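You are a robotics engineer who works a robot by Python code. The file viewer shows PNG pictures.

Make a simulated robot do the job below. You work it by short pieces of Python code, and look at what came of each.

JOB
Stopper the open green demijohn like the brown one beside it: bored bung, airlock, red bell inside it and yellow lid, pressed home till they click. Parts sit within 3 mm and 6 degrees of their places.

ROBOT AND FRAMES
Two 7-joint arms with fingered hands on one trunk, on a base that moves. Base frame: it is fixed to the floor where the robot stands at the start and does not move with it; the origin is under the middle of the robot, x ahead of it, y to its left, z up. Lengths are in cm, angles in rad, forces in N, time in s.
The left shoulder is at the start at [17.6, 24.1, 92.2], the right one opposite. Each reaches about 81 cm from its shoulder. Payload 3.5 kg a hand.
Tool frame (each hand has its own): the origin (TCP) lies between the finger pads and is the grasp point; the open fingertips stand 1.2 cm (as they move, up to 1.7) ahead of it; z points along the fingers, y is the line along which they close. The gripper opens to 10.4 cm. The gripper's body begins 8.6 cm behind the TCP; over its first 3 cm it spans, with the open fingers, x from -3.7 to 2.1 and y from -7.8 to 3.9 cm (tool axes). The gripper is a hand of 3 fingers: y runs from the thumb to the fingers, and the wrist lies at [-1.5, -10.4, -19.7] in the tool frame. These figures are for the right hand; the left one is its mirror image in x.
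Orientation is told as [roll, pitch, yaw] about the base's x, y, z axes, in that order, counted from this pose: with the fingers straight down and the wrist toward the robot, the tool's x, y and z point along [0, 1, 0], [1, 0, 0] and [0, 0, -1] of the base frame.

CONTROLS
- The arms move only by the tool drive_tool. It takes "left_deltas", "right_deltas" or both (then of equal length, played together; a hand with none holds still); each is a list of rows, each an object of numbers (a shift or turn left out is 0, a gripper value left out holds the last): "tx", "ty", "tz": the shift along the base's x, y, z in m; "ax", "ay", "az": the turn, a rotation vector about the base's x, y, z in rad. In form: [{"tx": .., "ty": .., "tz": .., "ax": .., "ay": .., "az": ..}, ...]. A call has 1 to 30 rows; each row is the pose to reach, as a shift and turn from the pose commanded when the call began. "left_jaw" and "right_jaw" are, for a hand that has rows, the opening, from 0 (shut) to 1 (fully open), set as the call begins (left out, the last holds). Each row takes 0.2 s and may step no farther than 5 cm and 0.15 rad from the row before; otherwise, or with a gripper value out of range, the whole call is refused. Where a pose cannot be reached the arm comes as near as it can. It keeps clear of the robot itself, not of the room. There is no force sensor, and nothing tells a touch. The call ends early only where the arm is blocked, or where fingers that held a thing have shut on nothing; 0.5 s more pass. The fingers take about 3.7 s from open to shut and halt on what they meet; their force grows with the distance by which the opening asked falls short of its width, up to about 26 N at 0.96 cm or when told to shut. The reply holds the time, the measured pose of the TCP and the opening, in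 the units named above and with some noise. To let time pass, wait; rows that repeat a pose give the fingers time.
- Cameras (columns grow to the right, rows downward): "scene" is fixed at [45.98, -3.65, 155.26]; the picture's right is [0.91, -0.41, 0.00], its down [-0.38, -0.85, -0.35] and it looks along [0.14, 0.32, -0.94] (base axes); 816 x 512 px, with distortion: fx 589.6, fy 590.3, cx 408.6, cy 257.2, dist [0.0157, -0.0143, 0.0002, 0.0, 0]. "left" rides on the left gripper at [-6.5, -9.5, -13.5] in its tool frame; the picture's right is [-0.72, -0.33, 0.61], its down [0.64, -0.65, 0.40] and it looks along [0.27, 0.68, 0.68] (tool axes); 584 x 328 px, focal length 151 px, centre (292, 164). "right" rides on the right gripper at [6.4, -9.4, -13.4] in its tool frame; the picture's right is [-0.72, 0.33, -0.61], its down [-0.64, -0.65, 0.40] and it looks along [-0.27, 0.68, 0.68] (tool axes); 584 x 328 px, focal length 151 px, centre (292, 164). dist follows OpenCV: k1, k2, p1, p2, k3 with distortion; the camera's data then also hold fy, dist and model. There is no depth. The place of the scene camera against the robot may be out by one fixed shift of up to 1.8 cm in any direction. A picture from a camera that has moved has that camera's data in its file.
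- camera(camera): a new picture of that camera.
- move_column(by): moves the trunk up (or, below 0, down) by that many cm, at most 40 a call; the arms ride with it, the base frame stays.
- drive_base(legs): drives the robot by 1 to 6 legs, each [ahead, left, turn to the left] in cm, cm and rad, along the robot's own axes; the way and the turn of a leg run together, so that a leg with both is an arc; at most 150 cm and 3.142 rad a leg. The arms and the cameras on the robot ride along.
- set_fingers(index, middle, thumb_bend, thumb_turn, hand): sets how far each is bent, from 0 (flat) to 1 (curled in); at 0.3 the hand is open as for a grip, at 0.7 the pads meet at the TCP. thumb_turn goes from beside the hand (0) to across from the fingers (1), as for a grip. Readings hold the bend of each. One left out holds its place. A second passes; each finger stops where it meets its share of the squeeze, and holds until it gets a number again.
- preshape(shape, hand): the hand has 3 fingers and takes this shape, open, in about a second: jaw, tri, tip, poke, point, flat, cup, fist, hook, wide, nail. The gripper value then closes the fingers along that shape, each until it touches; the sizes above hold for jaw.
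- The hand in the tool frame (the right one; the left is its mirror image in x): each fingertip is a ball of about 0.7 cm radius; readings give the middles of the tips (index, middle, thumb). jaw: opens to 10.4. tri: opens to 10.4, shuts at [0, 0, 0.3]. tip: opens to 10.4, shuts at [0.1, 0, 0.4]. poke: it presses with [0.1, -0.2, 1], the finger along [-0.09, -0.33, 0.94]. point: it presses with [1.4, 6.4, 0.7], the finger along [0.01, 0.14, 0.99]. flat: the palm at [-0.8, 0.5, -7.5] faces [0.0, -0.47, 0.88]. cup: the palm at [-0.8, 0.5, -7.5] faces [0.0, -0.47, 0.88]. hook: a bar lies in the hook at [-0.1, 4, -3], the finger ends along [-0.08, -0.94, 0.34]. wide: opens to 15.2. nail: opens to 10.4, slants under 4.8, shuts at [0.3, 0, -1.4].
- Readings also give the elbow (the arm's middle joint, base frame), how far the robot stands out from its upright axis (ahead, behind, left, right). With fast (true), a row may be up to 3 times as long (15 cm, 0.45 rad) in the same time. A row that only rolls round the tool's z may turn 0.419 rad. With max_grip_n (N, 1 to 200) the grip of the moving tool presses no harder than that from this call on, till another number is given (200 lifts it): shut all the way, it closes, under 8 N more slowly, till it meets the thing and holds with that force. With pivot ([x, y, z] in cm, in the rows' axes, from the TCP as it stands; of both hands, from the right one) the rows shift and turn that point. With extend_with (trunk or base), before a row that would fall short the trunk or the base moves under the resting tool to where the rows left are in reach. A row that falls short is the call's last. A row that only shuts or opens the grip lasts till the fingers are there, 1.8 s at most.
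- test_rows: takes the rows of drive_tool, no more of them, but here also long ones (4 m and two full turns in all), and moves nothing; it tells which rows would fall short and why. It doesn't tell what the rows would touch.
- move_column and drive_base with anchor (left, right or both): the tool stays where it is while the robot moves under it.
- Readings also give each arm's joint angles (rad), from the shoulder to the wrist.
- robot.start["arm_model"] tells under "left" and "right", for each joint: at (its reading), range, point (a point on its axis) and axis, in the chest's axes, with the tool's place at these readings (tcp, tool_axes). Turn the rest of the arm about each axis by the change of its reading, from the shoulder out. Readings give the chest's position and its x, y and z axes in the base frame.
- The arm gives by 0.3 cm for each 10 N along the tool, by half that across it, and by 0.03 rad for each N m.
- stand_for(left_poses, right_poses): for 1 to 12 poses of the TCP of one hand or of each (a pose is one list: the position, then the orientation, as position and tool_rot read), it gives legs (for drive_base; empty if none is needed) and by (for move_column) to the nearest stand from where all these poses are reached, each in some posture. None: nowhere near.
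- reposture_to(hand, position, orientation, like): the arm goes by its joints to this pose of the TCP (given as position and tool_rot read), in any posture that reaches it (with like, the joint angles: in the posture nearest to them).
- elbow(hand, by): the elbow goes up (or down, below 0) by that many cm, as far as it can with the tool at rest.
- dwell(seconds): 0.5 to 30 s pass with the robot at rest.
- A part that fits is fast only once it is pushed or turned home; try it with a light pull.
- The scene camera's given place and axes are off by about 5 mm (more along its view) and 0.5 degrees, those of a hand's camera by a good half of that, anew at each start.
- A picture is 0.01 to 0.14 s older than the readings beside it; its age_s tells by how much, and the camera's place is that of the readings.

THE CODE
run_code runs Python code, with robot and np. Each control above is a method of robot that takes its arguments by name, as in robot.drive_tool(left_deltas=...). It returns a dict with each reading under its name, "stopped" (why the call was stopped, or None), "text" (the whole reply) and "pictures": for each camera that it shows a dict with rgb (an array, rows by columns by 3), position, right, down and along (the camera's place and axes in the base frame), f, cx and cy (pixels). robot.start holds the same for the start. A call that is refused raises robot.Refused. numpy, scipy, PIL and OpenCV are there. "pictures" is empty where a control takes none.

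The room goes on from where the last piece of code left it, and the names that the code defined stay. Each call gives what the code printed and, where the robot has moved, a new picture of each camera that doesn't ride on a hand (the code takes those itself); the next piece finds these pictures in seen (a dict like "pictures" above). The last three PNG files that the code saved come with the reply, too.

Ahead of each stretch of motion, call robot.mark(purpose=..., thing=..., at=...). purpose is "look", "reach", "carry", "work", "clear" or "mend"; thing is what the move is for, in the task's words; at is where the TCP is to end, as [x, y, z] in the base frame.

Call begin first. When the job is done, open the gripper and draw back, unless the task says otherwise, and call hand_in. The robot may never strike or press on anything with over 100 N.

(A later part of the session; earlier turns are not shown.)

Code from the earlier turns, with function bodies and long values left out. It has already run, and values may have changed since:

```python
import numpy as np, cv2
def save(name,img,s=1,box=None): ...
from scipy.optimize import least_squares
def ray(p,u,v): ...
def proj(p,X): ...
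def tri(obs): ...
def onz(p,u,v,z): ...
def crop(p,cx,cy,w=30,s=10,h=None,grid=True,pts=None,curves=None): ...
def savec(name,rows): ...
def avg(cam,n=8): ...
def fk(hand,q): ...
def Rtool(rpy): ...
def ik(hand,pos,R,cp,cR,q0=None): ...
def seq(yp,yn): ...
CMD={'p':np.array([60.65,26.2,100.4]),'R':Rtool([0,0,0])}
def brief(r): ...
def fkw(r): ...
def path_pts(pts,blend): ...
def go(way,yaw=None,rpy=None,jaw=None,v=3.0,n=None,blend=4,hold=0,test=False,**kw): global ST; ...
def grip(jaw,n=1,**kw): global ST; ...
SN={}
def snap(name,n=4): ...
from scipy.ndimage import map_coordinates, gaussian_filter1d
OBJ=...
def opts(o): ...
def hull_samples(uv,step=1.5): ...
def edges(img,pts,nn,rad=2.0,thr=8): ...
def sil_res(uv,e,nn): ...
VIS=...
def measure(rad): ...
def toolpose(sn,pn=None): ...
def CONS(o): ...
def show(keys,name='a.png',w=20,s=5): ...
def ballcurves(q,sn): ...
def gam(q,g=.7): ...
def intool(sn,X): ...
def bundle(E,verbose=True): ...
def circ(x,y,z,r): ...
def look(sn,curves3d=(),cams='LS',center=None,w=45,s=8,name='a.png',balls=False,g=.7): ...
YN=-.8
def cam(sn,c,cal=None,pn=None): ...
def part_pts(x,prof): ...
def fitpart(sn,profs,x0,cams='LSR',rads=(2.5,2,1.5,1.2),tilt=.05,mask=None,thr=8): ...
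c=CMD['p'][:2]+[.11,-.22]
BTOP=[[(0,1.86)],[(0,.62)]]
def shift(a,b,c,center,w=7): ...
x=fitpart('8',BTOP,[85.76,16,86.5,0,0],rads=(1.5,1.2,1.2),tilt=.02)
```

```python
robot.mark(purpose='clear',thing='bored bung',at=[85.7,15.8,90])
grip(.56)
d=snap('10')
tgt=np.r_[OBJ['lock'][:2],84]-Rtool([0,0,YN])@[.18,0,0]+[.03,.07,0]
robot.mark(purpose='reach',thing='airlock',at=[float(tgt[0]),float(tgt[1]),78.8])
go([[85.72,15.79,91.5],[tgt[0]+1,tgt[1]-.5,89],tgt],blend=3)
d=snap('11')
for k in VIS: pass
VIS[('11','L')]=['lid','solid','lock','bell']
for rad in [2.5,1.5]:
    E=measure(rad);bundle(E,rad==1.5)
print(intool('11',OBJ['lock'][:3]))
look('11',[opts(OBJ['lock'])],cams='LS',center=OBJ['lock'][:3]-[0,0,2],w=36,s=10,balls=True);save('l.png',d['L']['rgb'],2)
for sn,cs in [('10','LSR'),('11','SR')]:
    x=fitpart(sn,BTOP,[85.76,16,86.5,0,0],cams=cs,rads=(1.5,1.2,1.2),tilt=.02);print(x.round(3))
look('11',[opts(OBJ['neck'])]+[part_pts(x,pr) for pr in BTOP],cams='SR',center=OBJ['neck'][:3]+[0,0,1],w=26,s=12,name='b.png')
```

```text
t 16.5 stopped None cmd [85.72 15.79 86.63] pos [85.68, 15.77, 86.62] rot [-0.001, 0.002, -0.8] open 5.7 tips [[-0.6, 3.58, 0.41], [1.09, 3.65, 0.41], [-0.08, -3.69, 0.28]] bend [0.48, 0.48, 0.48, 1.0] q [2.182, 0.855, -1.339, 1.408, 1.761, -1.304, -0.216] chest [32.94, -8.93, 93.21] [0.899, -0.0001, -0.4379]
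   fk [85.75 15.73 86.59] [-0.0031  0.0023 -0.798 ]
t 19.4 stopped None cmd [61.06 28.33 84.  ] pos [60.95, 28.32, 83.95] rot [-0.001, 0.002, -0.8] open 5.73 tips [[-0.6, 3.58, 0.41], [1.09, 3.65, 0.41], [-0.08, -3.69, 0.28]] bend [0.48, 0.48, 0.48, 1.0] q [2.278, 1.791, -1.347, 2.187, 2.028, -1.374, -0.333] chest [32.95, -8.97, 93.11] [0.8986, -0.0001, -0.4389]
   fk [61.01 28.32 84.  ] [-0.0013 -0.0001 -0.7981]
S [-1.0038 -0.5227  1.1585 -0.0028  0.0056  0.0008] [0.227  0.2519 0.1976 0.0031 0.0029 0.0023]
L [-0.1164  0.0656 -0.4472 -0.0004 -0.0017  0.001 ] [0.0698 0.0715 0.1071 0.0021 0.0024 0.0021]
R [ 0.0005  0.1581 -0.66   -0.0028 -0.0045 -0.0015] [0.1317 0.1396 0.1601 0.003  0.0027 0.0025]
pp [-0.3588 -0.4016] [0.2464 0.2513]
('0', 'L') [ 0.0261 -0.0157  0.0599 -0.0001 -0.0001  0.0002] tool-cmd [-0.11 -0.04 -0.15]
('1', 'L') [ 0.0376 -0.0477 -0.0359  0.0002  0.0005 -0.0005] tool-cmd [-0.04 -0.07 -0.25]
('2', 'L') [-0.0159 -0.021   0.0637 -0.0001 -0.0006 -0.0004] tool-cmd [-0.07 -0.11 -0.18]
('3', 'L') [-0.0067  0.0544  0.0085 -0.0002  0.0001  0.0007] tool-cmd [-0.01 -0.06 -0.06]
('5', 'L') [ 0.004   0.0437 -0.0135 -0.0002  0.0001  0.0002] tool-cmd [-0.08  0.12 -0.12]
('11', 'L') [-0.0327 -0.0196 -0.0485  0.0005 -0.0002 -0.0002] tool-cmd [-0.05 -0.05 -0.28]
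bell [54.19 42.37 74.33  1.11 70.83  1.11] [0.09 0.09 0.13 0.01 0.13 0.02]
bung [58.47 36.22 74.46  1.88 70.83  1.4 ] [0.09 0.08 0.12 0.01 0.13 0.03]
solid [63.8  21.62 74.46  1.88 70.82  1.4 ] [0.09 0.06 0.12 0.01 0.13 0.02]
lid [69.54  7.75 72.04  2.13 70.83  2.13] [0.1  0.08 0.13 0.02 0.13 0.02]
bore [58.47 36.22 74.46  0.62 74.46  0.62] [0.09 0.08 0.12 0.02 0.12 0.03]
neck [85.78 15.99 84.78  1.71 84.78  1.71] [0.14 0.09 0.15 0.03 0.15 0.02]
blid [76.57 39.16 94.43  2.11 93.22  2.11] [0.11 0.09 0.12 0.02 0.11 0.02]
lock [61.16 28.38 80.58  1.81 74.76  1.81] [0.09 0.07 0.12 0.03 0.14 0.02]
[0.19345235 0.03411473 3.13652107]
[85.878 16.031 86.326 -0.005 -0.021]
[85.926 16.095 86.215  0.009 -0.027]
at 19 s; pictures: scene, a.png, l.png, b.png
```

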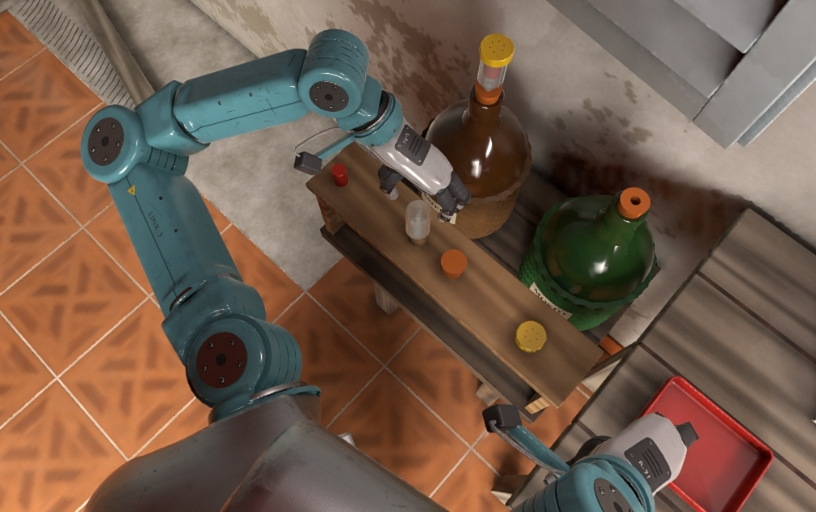

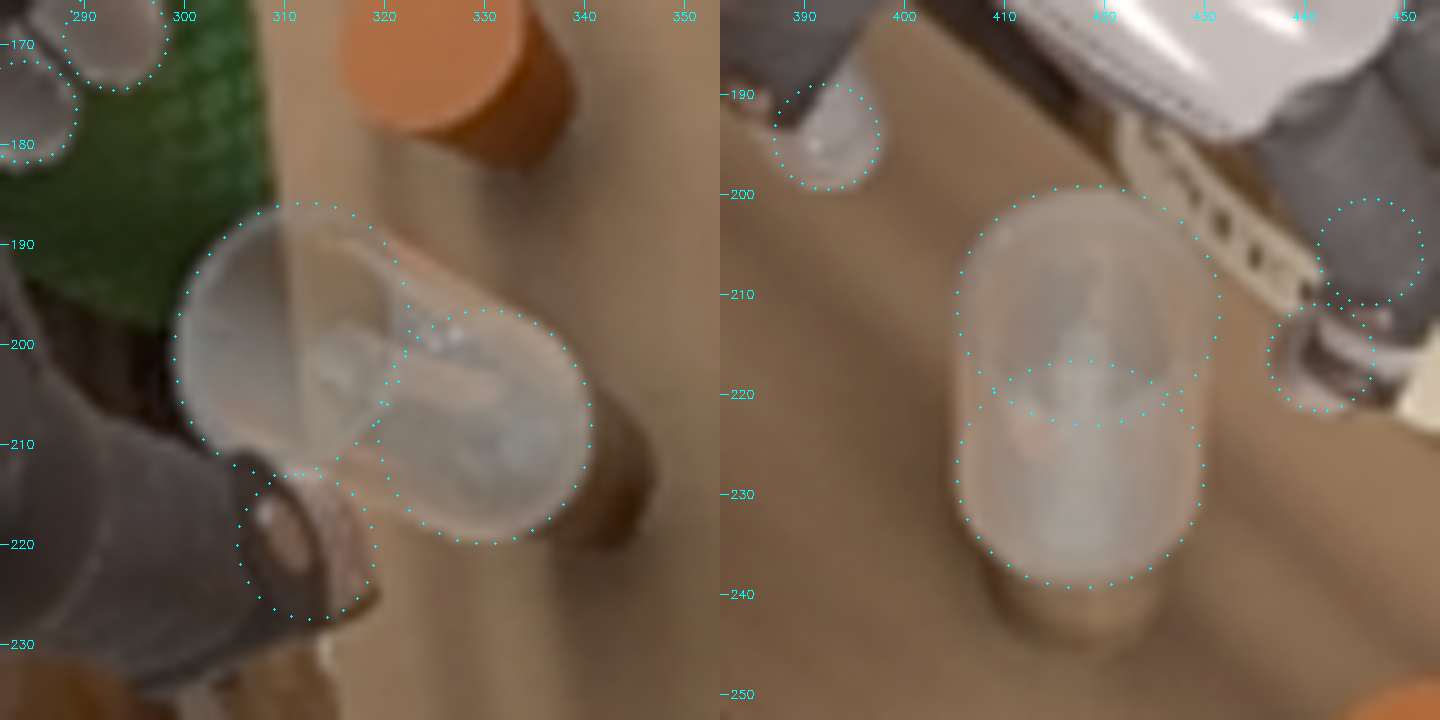

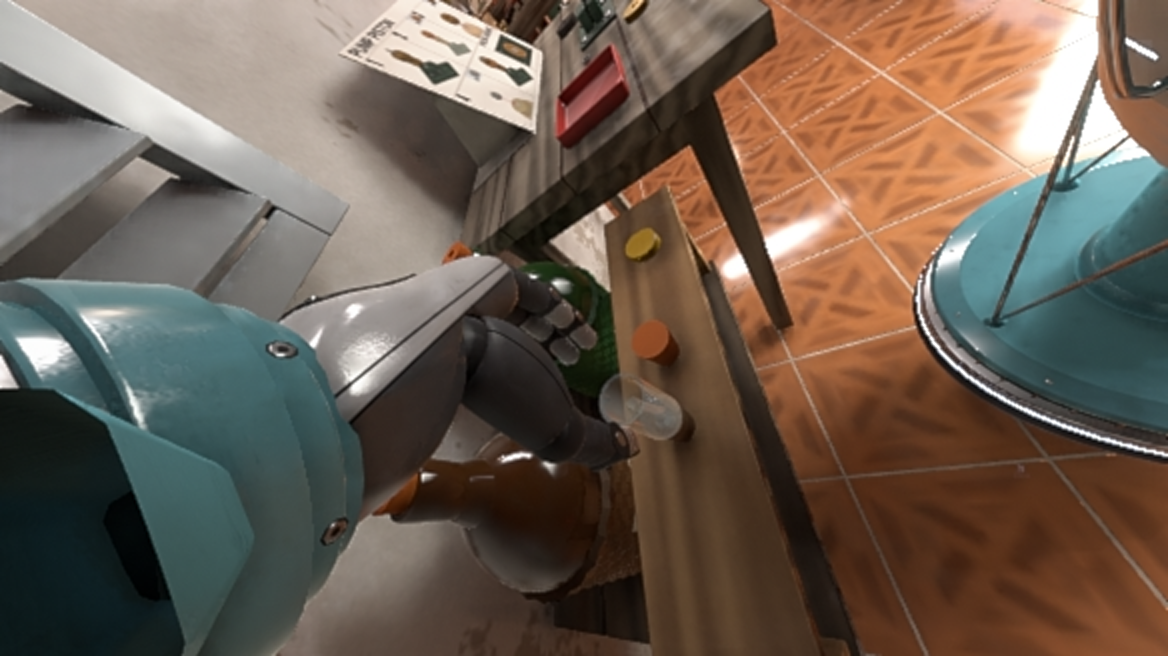

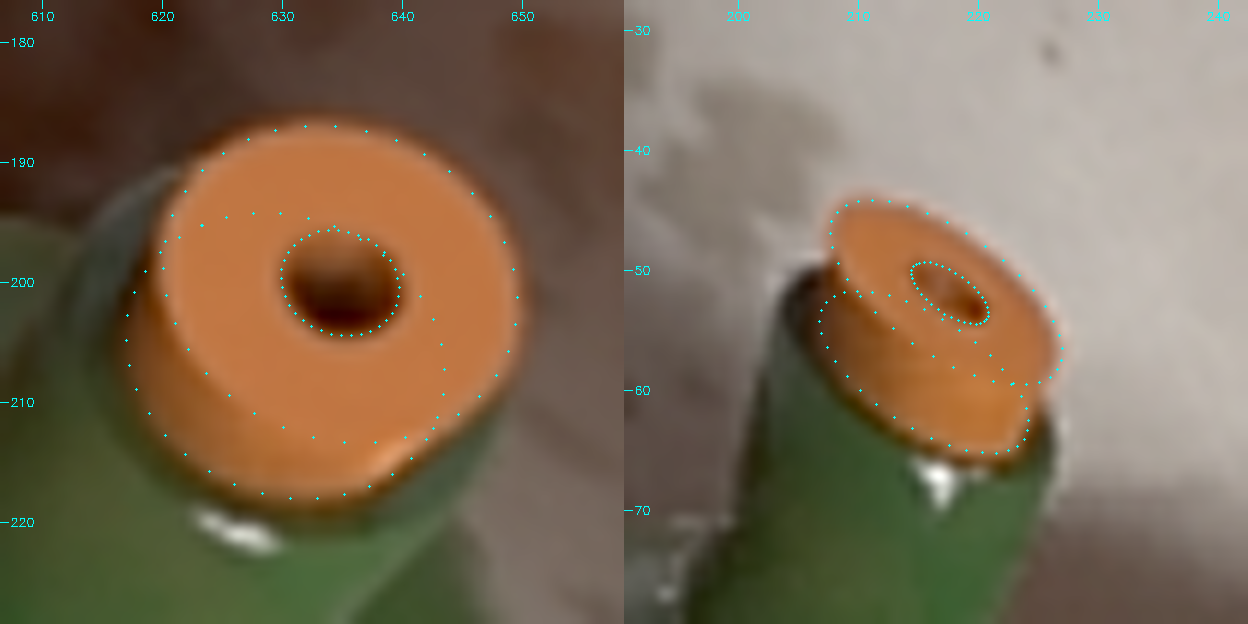

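```python
go([[tgt[0],tgt[1],79.0]],v=1.4)
d=snap('12')
grip(0,max_grip_n=20)
d=snap('13')
LOCK=[[(0,1.81),(-5.82,1.81)]]
for sn in ['12','13']:
    x=fitpart(sn,LOCK,[*OBJ['lock'][:3],0,0],cams='LS',rads=(2,1.5,1.2));print(x.round(3),intool(sn,x[:3]))
look('13',[part_pts(x,pr) for pr in LOCK],cams='LS',center=OBJ['lock'][:3]-[0,0,3],w=36,s=10)
```

```text
t 20.5 stopped None cmd [61.06 28.33 79.  ] pos [60.97, 28.42, 79.04] rot [-0.001, 0.002, -0.8] open 5.73 tips [[-0.6, 3.58, 0.41], [1.09, 3.65, 0.41], [-0.08, -3.69, 0.28]] bend [0.48, 0.48, 0.48, 1.0] q [2.19, 1.859, -1.452, 2.244, 1.962, -1.222, -0.412] chest [32.95, -8.96, 93.11] [0.8985, -0.0001, -0.4389]
   fk [60.93 28.4  79.05] [-0.0024  0.0018 -0.7982]
t 22.6 stopped None cmd [61.06 28.33 79.  ] pos [60.98, 28.4, 79.08] rot [-0.001, 0.002, -0.8] open 2.65 tips [[-0.72, 2.01, 0.4], [1.11, 2.01, 0.37], [-0.01, -2.34, 0.27]] bend [0.6, 0.6, 0.59, 1.0] q [2.19, 1.859, -1.452, 2.244, 1.962, -1.222, -0.41] chest [32.95, -8.96, 93.11] [0.8985, -0.0001, -0.4389]
   fk [60.93 28.39 79.06] [-0.0036  0.0019 -0.7966]
[61.131 28.389 80.33   0.022 -0.009] [ 0.20355473  0.3007655  -1.53865612]
[61.075 28.461 80.355  0.013 -0.006] [ 0.2228761   0.19081847 -1.52609014]
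at 23 s; pictures: scene, a.png
```

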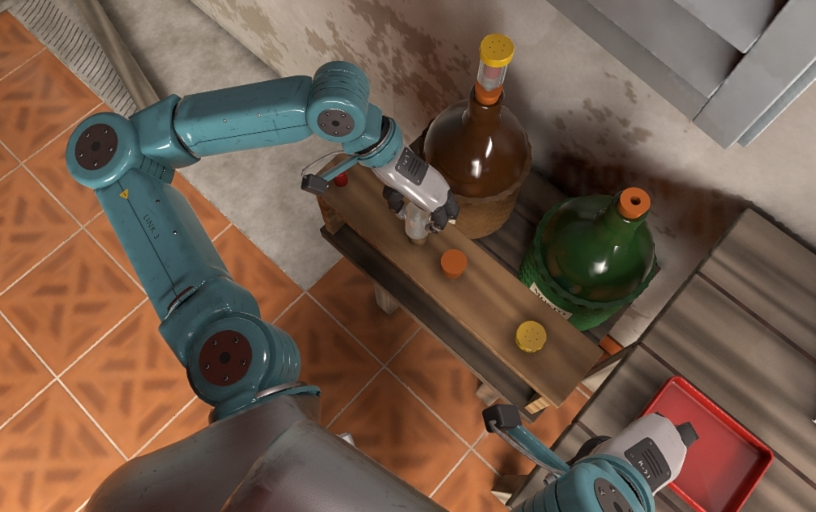

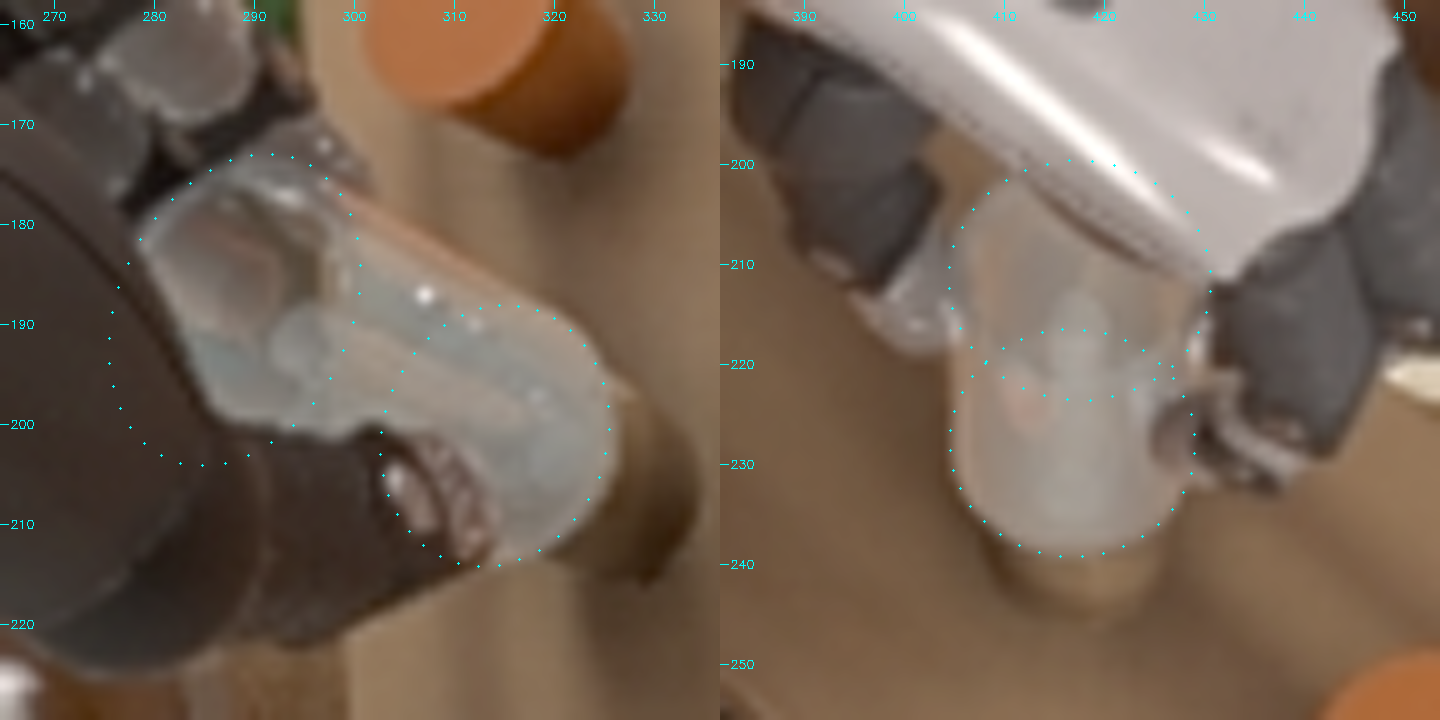

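```python
robot.mark(purpose='carry',thing='airlock',at=[85.6,15.9,92.3])
go([[tgt[0]-.03,tgt[1]+.03,86]],v=1.2)
d=snap('14')
p,Rt=toolpose('14')
x=fitpart('14',LOCK,[*(p+Rt@[.2,.1,-1.6]),0,0],cams='LS',rads=(2,1.5,1.2));print(x.round(3),intool('14',x[:3]))
look('14',[part_pts(x,pr) for pr in LOCK],cams='LS',center=x[:3]-[0,0,7],w=40,s=10)
```

```text
t 24.1 stopped None cmd [61.03 28.36 86.  ] pos [61.08, 28.11, 86.14] rot [-0.001, 0.002, -0.8] open 2.67 tips [[-0.72, 2.01, 0.4], [1.11, 2.01, 0.37], [-0.01, -2.34, 0.27]] bend [0.61, 0.6, 0.59, 1.0] q [2.248, 1.756, -1.251, 2.159, 2.058, -1.422, -0.3] chest [32.95, -8.97, 93.11] [0.8985, -0.0001, -0.4389]
   fk [61.02 28.13 86.02] [-0.0022  0.0003 -0.7985]
[61.106 28.205 87.573  0.002  0.004] [ 0.16343201  0.00197846 -1.74999793]
at 24 s; pictures: scene, a.png
```

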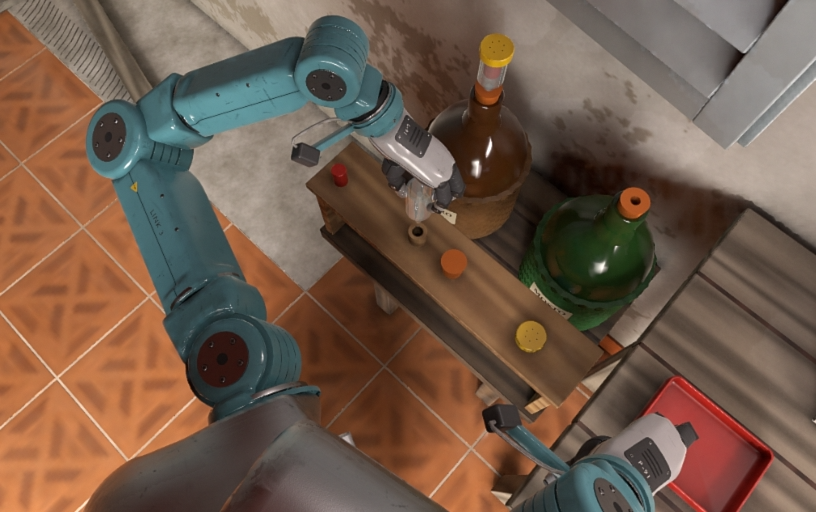

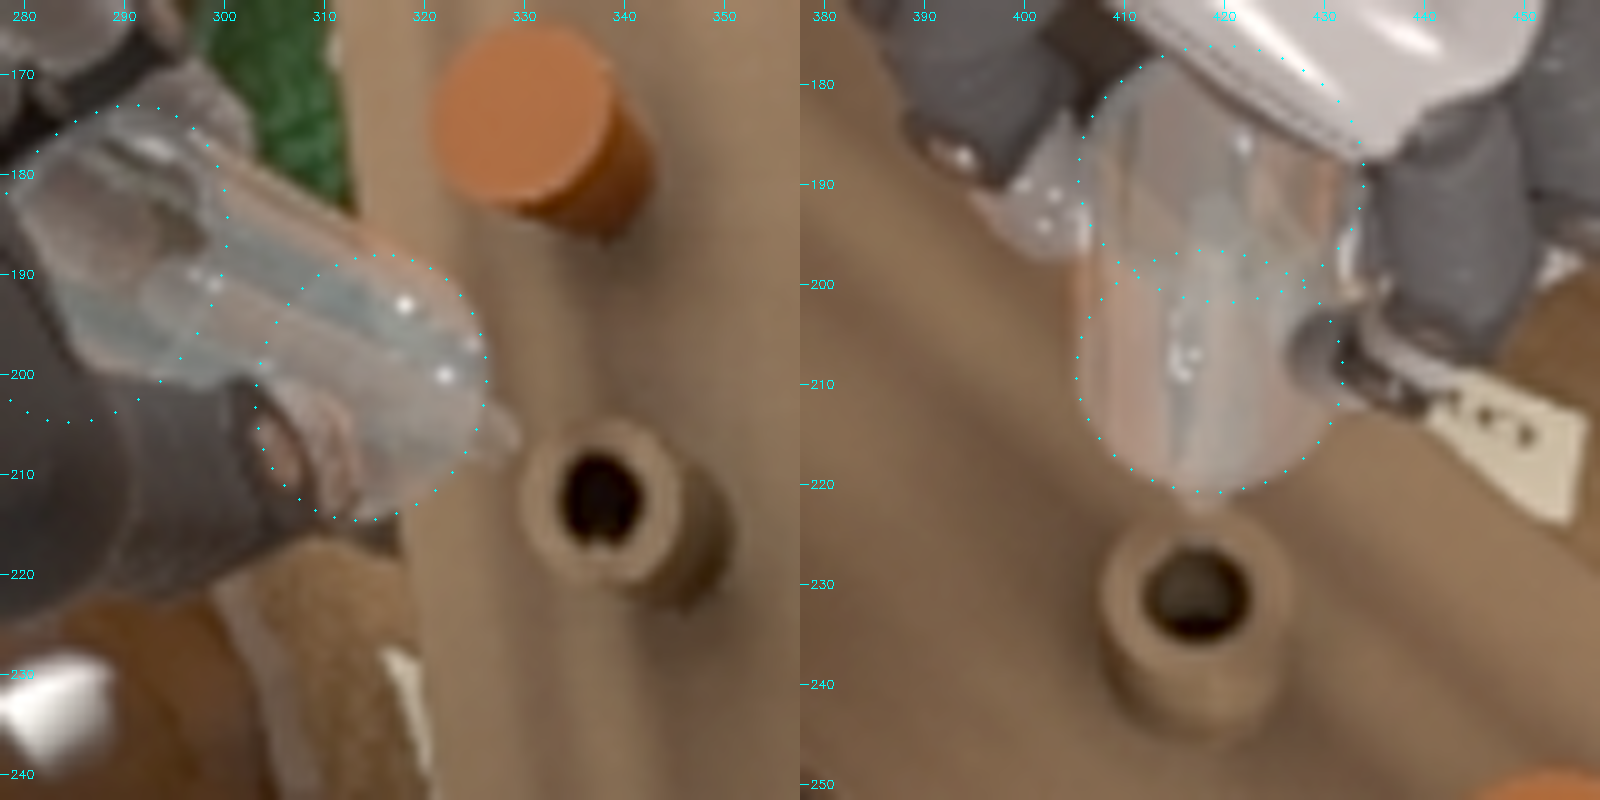

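```python
go([[66,26,95],[83.5,17,98],[85.76,15.83,95.7]],blend=6)
d=snap('15',8)
VIS[('15','L')]=['lid'];VIS[('10','L')]=['lid']
for rad in [2.5,1.5]:
    E=measure(rad);bundle(E,False)
p,Rt=toolpose('15');print(p)
xb=fitpart('10',BTOP,[85.8,16,86.4,0,0],rads=(1.5,1.2,1.2),tilt=.01);print('bore',xb.round(3))
x=fitpart('15',LOCK,[*(p+Rt@[.16,.0,-1.75]),0,0],cams='LSR',rads=(2,1.5,1.2));print(x.round(3),intool('15',x[:3]))
STEM=[(-9.75,.35)]
print('tip',part_pts(x,STEM).mean(0))
look('15',[part_pts(x,pr) for pr in LOCK+[STEM]]+[part_pts(xb,pr) for pr in BTOP],cams='LSR',center=x[:3]-[0,0,7],w=36,s=10)
```

```text
t 26.8 stopped None cmd [85.76 15.83 95.7 ] pos [85.8, 15.89, 95.75] rot [-0.001, 0.002, -0.8] open 2.69 tips [[-0.59, 2.01, 0.3], [1.11, 2.01, 0.37], [-0.01, -2.34, 0.27]] bend [0.61, 0.6, 0.59, 1.0] q [2.328, 0.723, -1.257, 1.173, 1.778, -1.513, -0.257] chest [32.86, -8.99, 93.26] [0.8998, -0.0001, -0.4363]
   fk [85.96 15.8  95.5 ] [-0.0032  0.0035 -0.7995]
[85.79903149 15.85570359 95.62499526]
bore [85.816 15.985 86.383  0.001 -0.009]
[85.863 15.903 97.206  0.001 -0.009] [ 0.07539569  0.00743376 -1.58138583]
tip [85.95330856 15.90762372 87.45661513]
at 27 s; pictures: scene, a.png
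```

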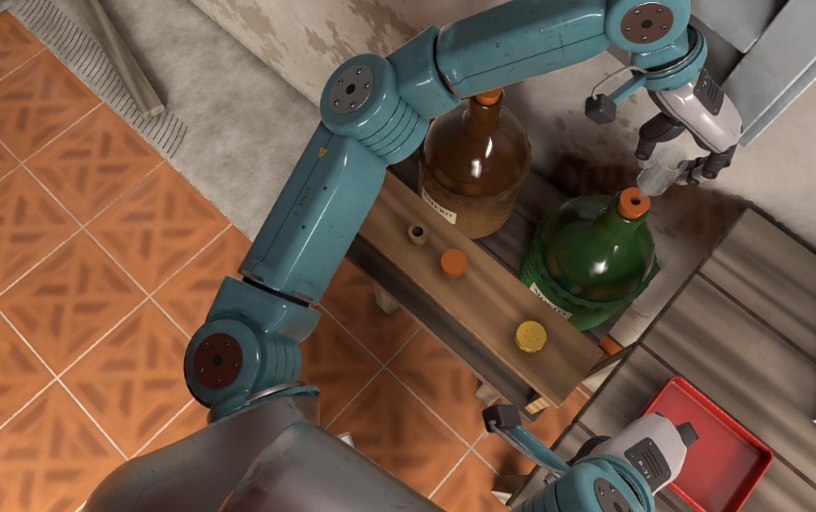

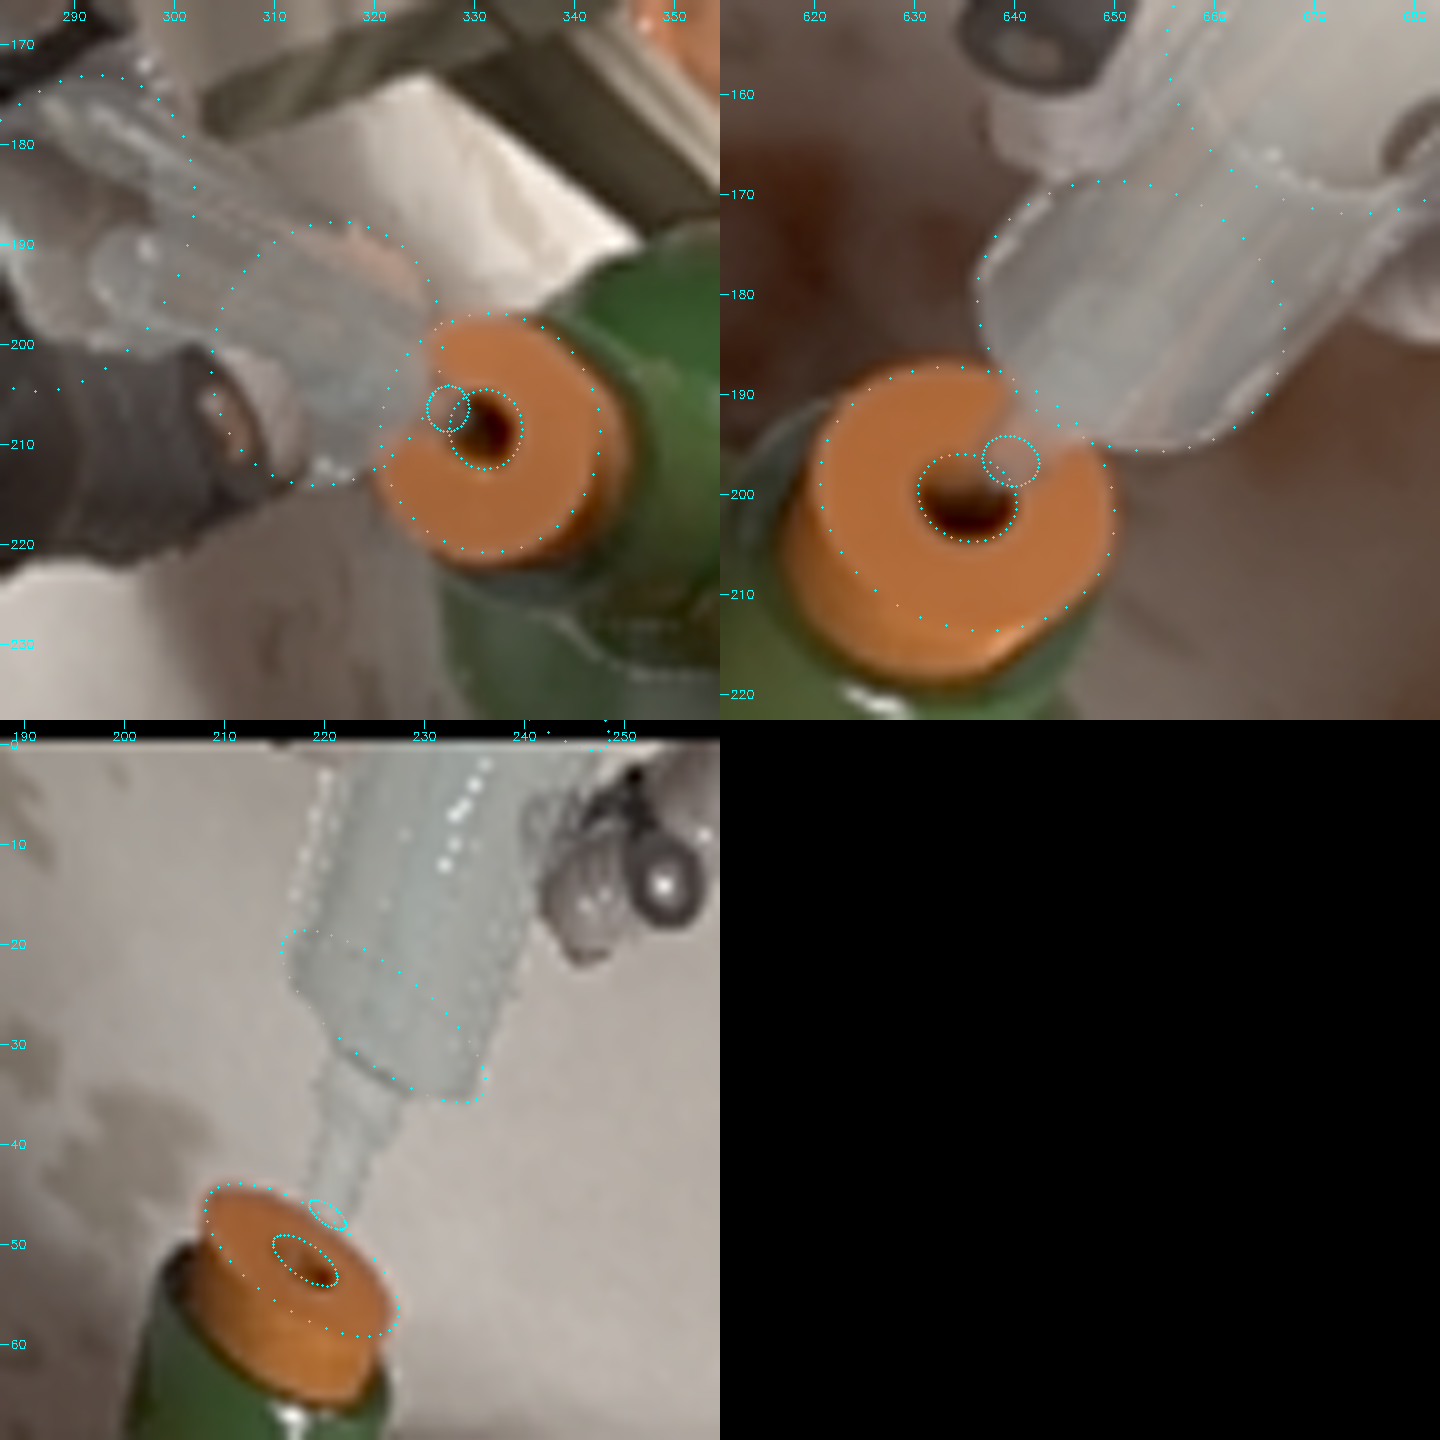

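```python
c=CMD['p'][:2]+[-.05,.08]
go([[*c,94.9],[*c,93.6]],n=5,blend=.3)
d=snap('16')
p,Rt=toolpose('16');print(p)
x=fitpart('16',LOCK,[*(p+Rt@[.1,.0,-1.65]),0,0],cams='LSR',rads=(2,1.5,1.2));print(x.round(3),intool('16',x[:3]))
print('tip',part_pts(x,STEM).mean(0))
look('16',[part_pts(x,pr) for pr in LOCK]+[part_pts(xb,pr) for pr in BTOP],cams='LSR',center=x[:3]-[0,0,5],w=36,s=10)
```

```text
t 28.3 stopped None cmd [85.71 15.91 93.6 ] pos [85.82, 15.95, 93.58] rot [-0.001, 0.002, -0.8] open 2.69 tips [[-0.59, 2.01, 0.3], [1.11, 2.01, 0.37], [-0.01, -2.34, 0.27]] bend [0.6, 0.6, 0.59, 1.0] q [2.316, 0.77, -1.307, 1.246, 1.799, -1.454, -0.243] chest [32.96, -9.04, 93.02] [0.8984, -0.0001, -0.4393]
   fk [85.73 15.98 93.67] [-0.0006  0.0022 -0.7973]
[85.70877482 15.77786098 93.38370814]
[85.643 15.965 95.161  0.011 -0.018] [ 0.0777079  -0.17952508 -1.77798806]
tip [85.81394853 16.07553317 85.41349939]
at 28 s; pictures: scene, a.png
```

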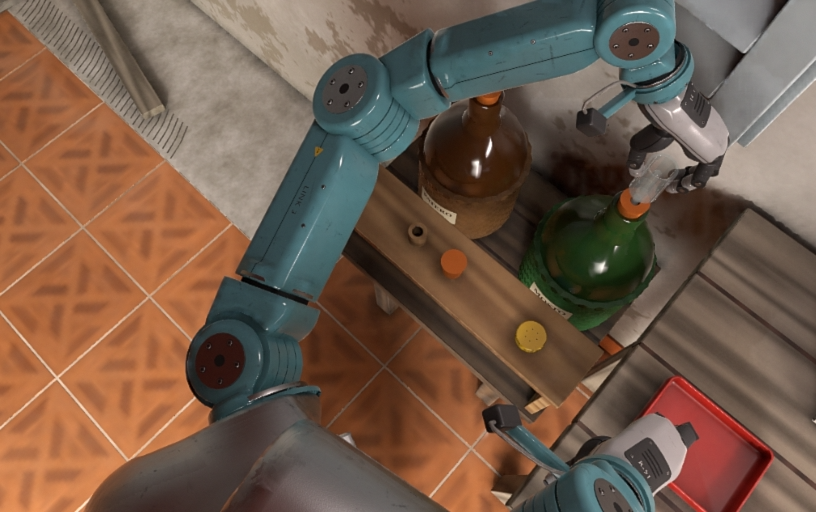

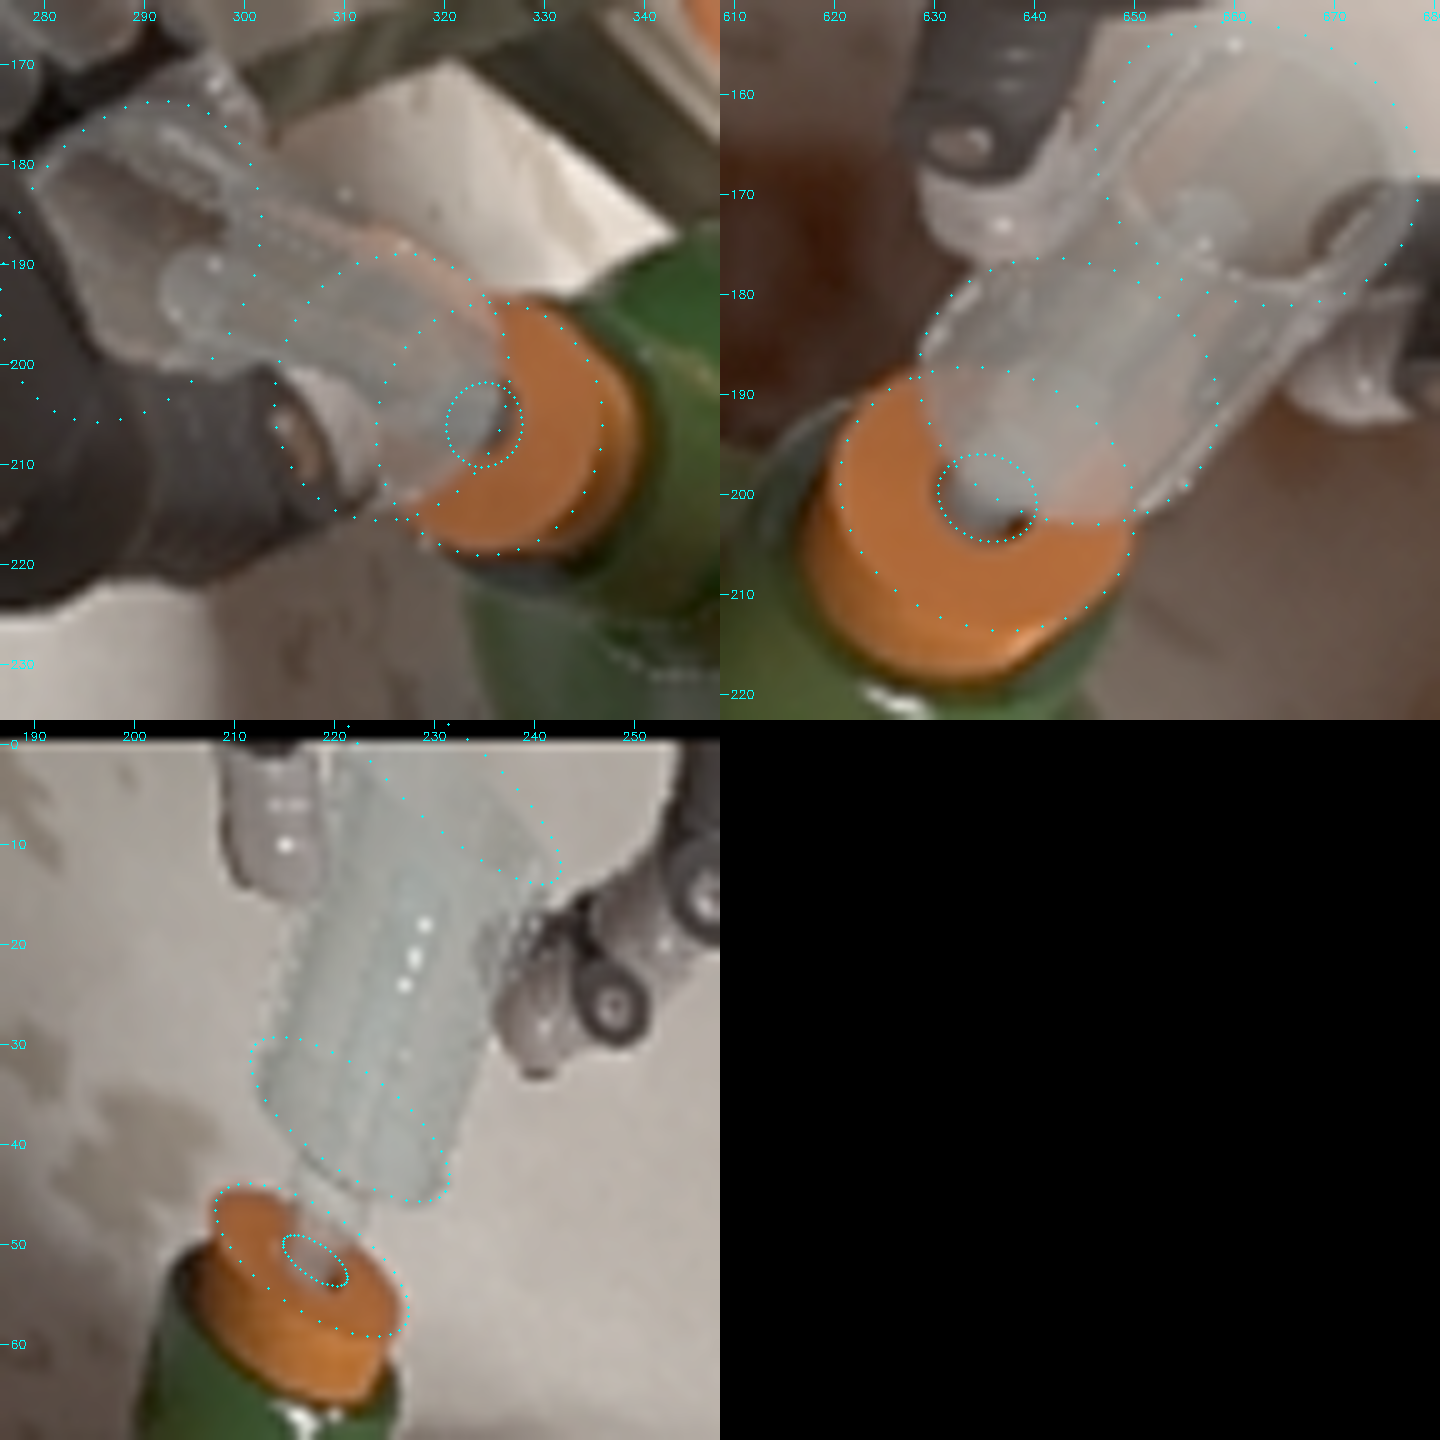

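```python
c=c+[.03,-.06]
robot.mark(purpose='work',thing='airlock',at=[float(c[0]),float(c[1]),92.2])
go([[*c,91.45]],n=7,max_grip_n=26)
d=snap('17')
p,Rt=toolpose('17');print(p)
x=fitpart('17',LOCK,[*xb[:2],94.0,0,0],cams='LSR',rads=(2,1.5,1.2));print(x.round(3),intool('17',x[:3]))
look('17',[part_pts(x,pr) for pr in LOCK]+[part_pts(xb,pr) for pr in BTOP],cams='LSR',center=x[:3]-[0,0,4],w=36,s=10)
```

```text
t 29.8 stopped None cmd [85.74 15.85 91.45] pos [85.75, 15.87, 92.39] rot [0.001, -0.009, -0.796] open 2.61 tips [[-0.68, 1.87, 0.3], [1.08, 1.93, 0.35], [-0.04, -2.29, 0.27]] bend [0.61, 0.61, 0.58, 1.0] q [2.283, 0.792, -1.3, 1.29, 1.787, -1.419, -0.232] chest [32.86, -9.1, 93.11] [0.899, 0.0001, -0.438]
   fk [85.82 15.83 92.42] [ 0.0014 -0.009  -0.7967]
[85.684846   15.75788002 92.30468646]
[85.867 16.018 94.051 -0.002  0.005] [ 0.31349821 -0.04467089 -1.74681496]
at 30 s; pictures: scene, a.png
```

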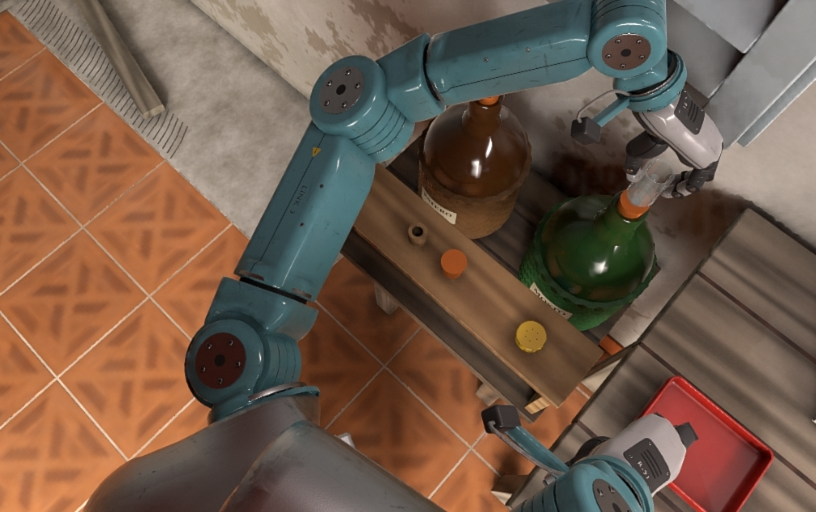

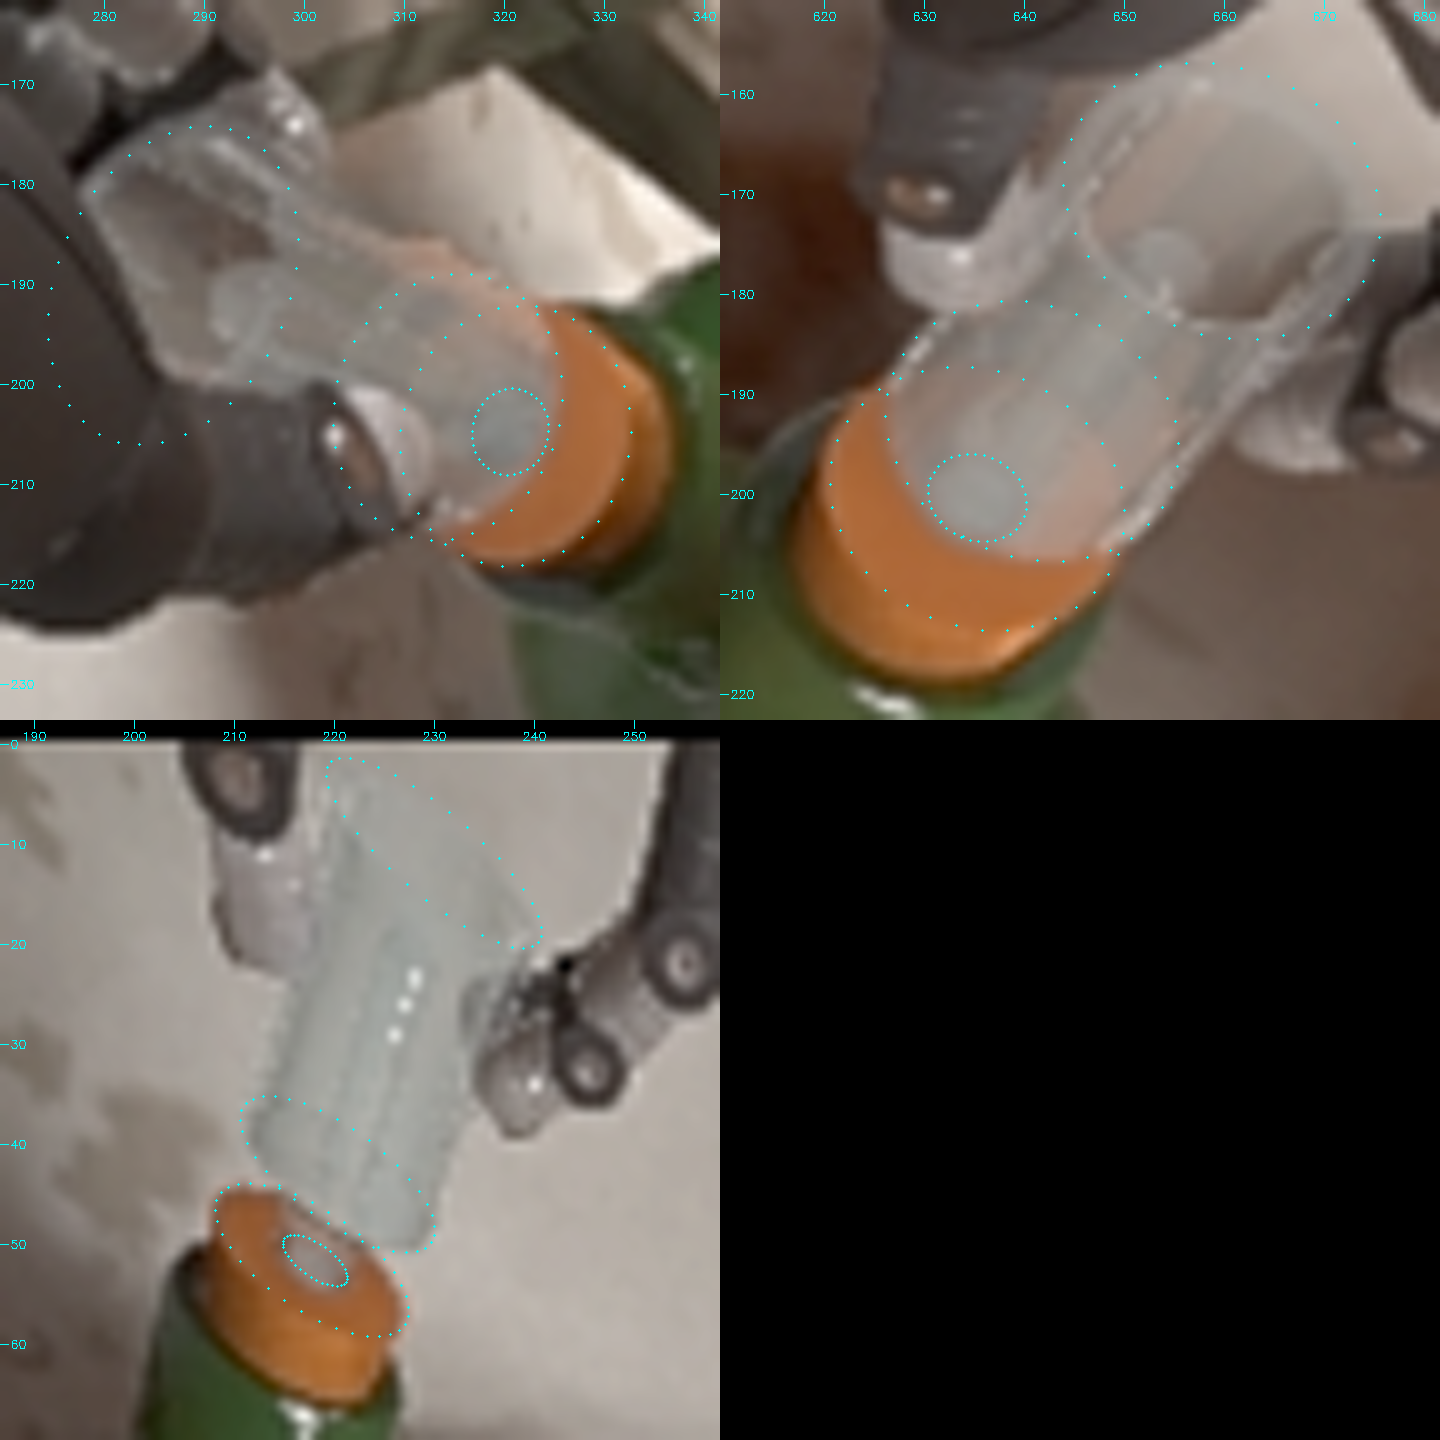

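```python
go([[*c,92.9]],n=4)
d=snap('18')
x=fitpart('18',LOCK,[*xb[:2],94.1,0,0],cams='LSR',rads=(2,1.5,1.2));print(x.round(3),intool('18',x[:3]))
for cc in 'SR':print(cc,'cup',shift('17','18',cc,[84.6,15.2,88.2],5),'bung',shift('11','18',cc,[84.3,15.2,86.0],5),'hand',shift('17','18',cc,toolpose('17')[0]+toolpose('17')[1]@[-.5,-2.8,-.5],6))
look('18',[part_pts(x,pr) for pr in LOCK]+[part_pts(xb,pr) for pr in BTOP],cams='LSR',center=x[:3]-[0,0,4],w=36,s=10)
```

```text
t 31.0 stopped None cmd [85.74 15.85 92.9 ] pos [85.78, 15.98, 92.56] rot [-0.003, 0.004, -0.796] open 2.5 tips [[-0.68, 1.87, 0.3], [1.15, 1.9, 0.45], [-0.04, -2.29, 0.27]] bend [0.61, 0.61, 0.59, 1.0] q [2.292, 0.78, -1.297, 1.271, 1.787, -1.443, -0.234] chest [33.01, -9.08, 93.01] [0.8979, -0.0002, -0.4402]
   fk [85.7  15.89 92.8 ] [-0.0015  0.0039 -0.797 ]
[85.809 16.01  94.087  0.001 -0.001] [ 0.24162816  0.02637649 -1.614258  ]
S cup (array([ 0.02, -0.14]), 'up cm', np.float64(0.025)) bung (array([-2.23, -2.24]), 'up cm', np.float64(0.068)) hand (array([ 0.96, -1.18]), 'up cm', np.float64(0.292))
R cup (array([-0.2 , -0.04]), 'up cm', np.float64(-0.003)) bung (array([-0.65,  0.35]), 'up cm', np.float64(-0.114)) hand (array([ 0.15, -1.63]), 'up cm', np.float64(0.233))
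at 31 s; pictures: scene, a.png
```

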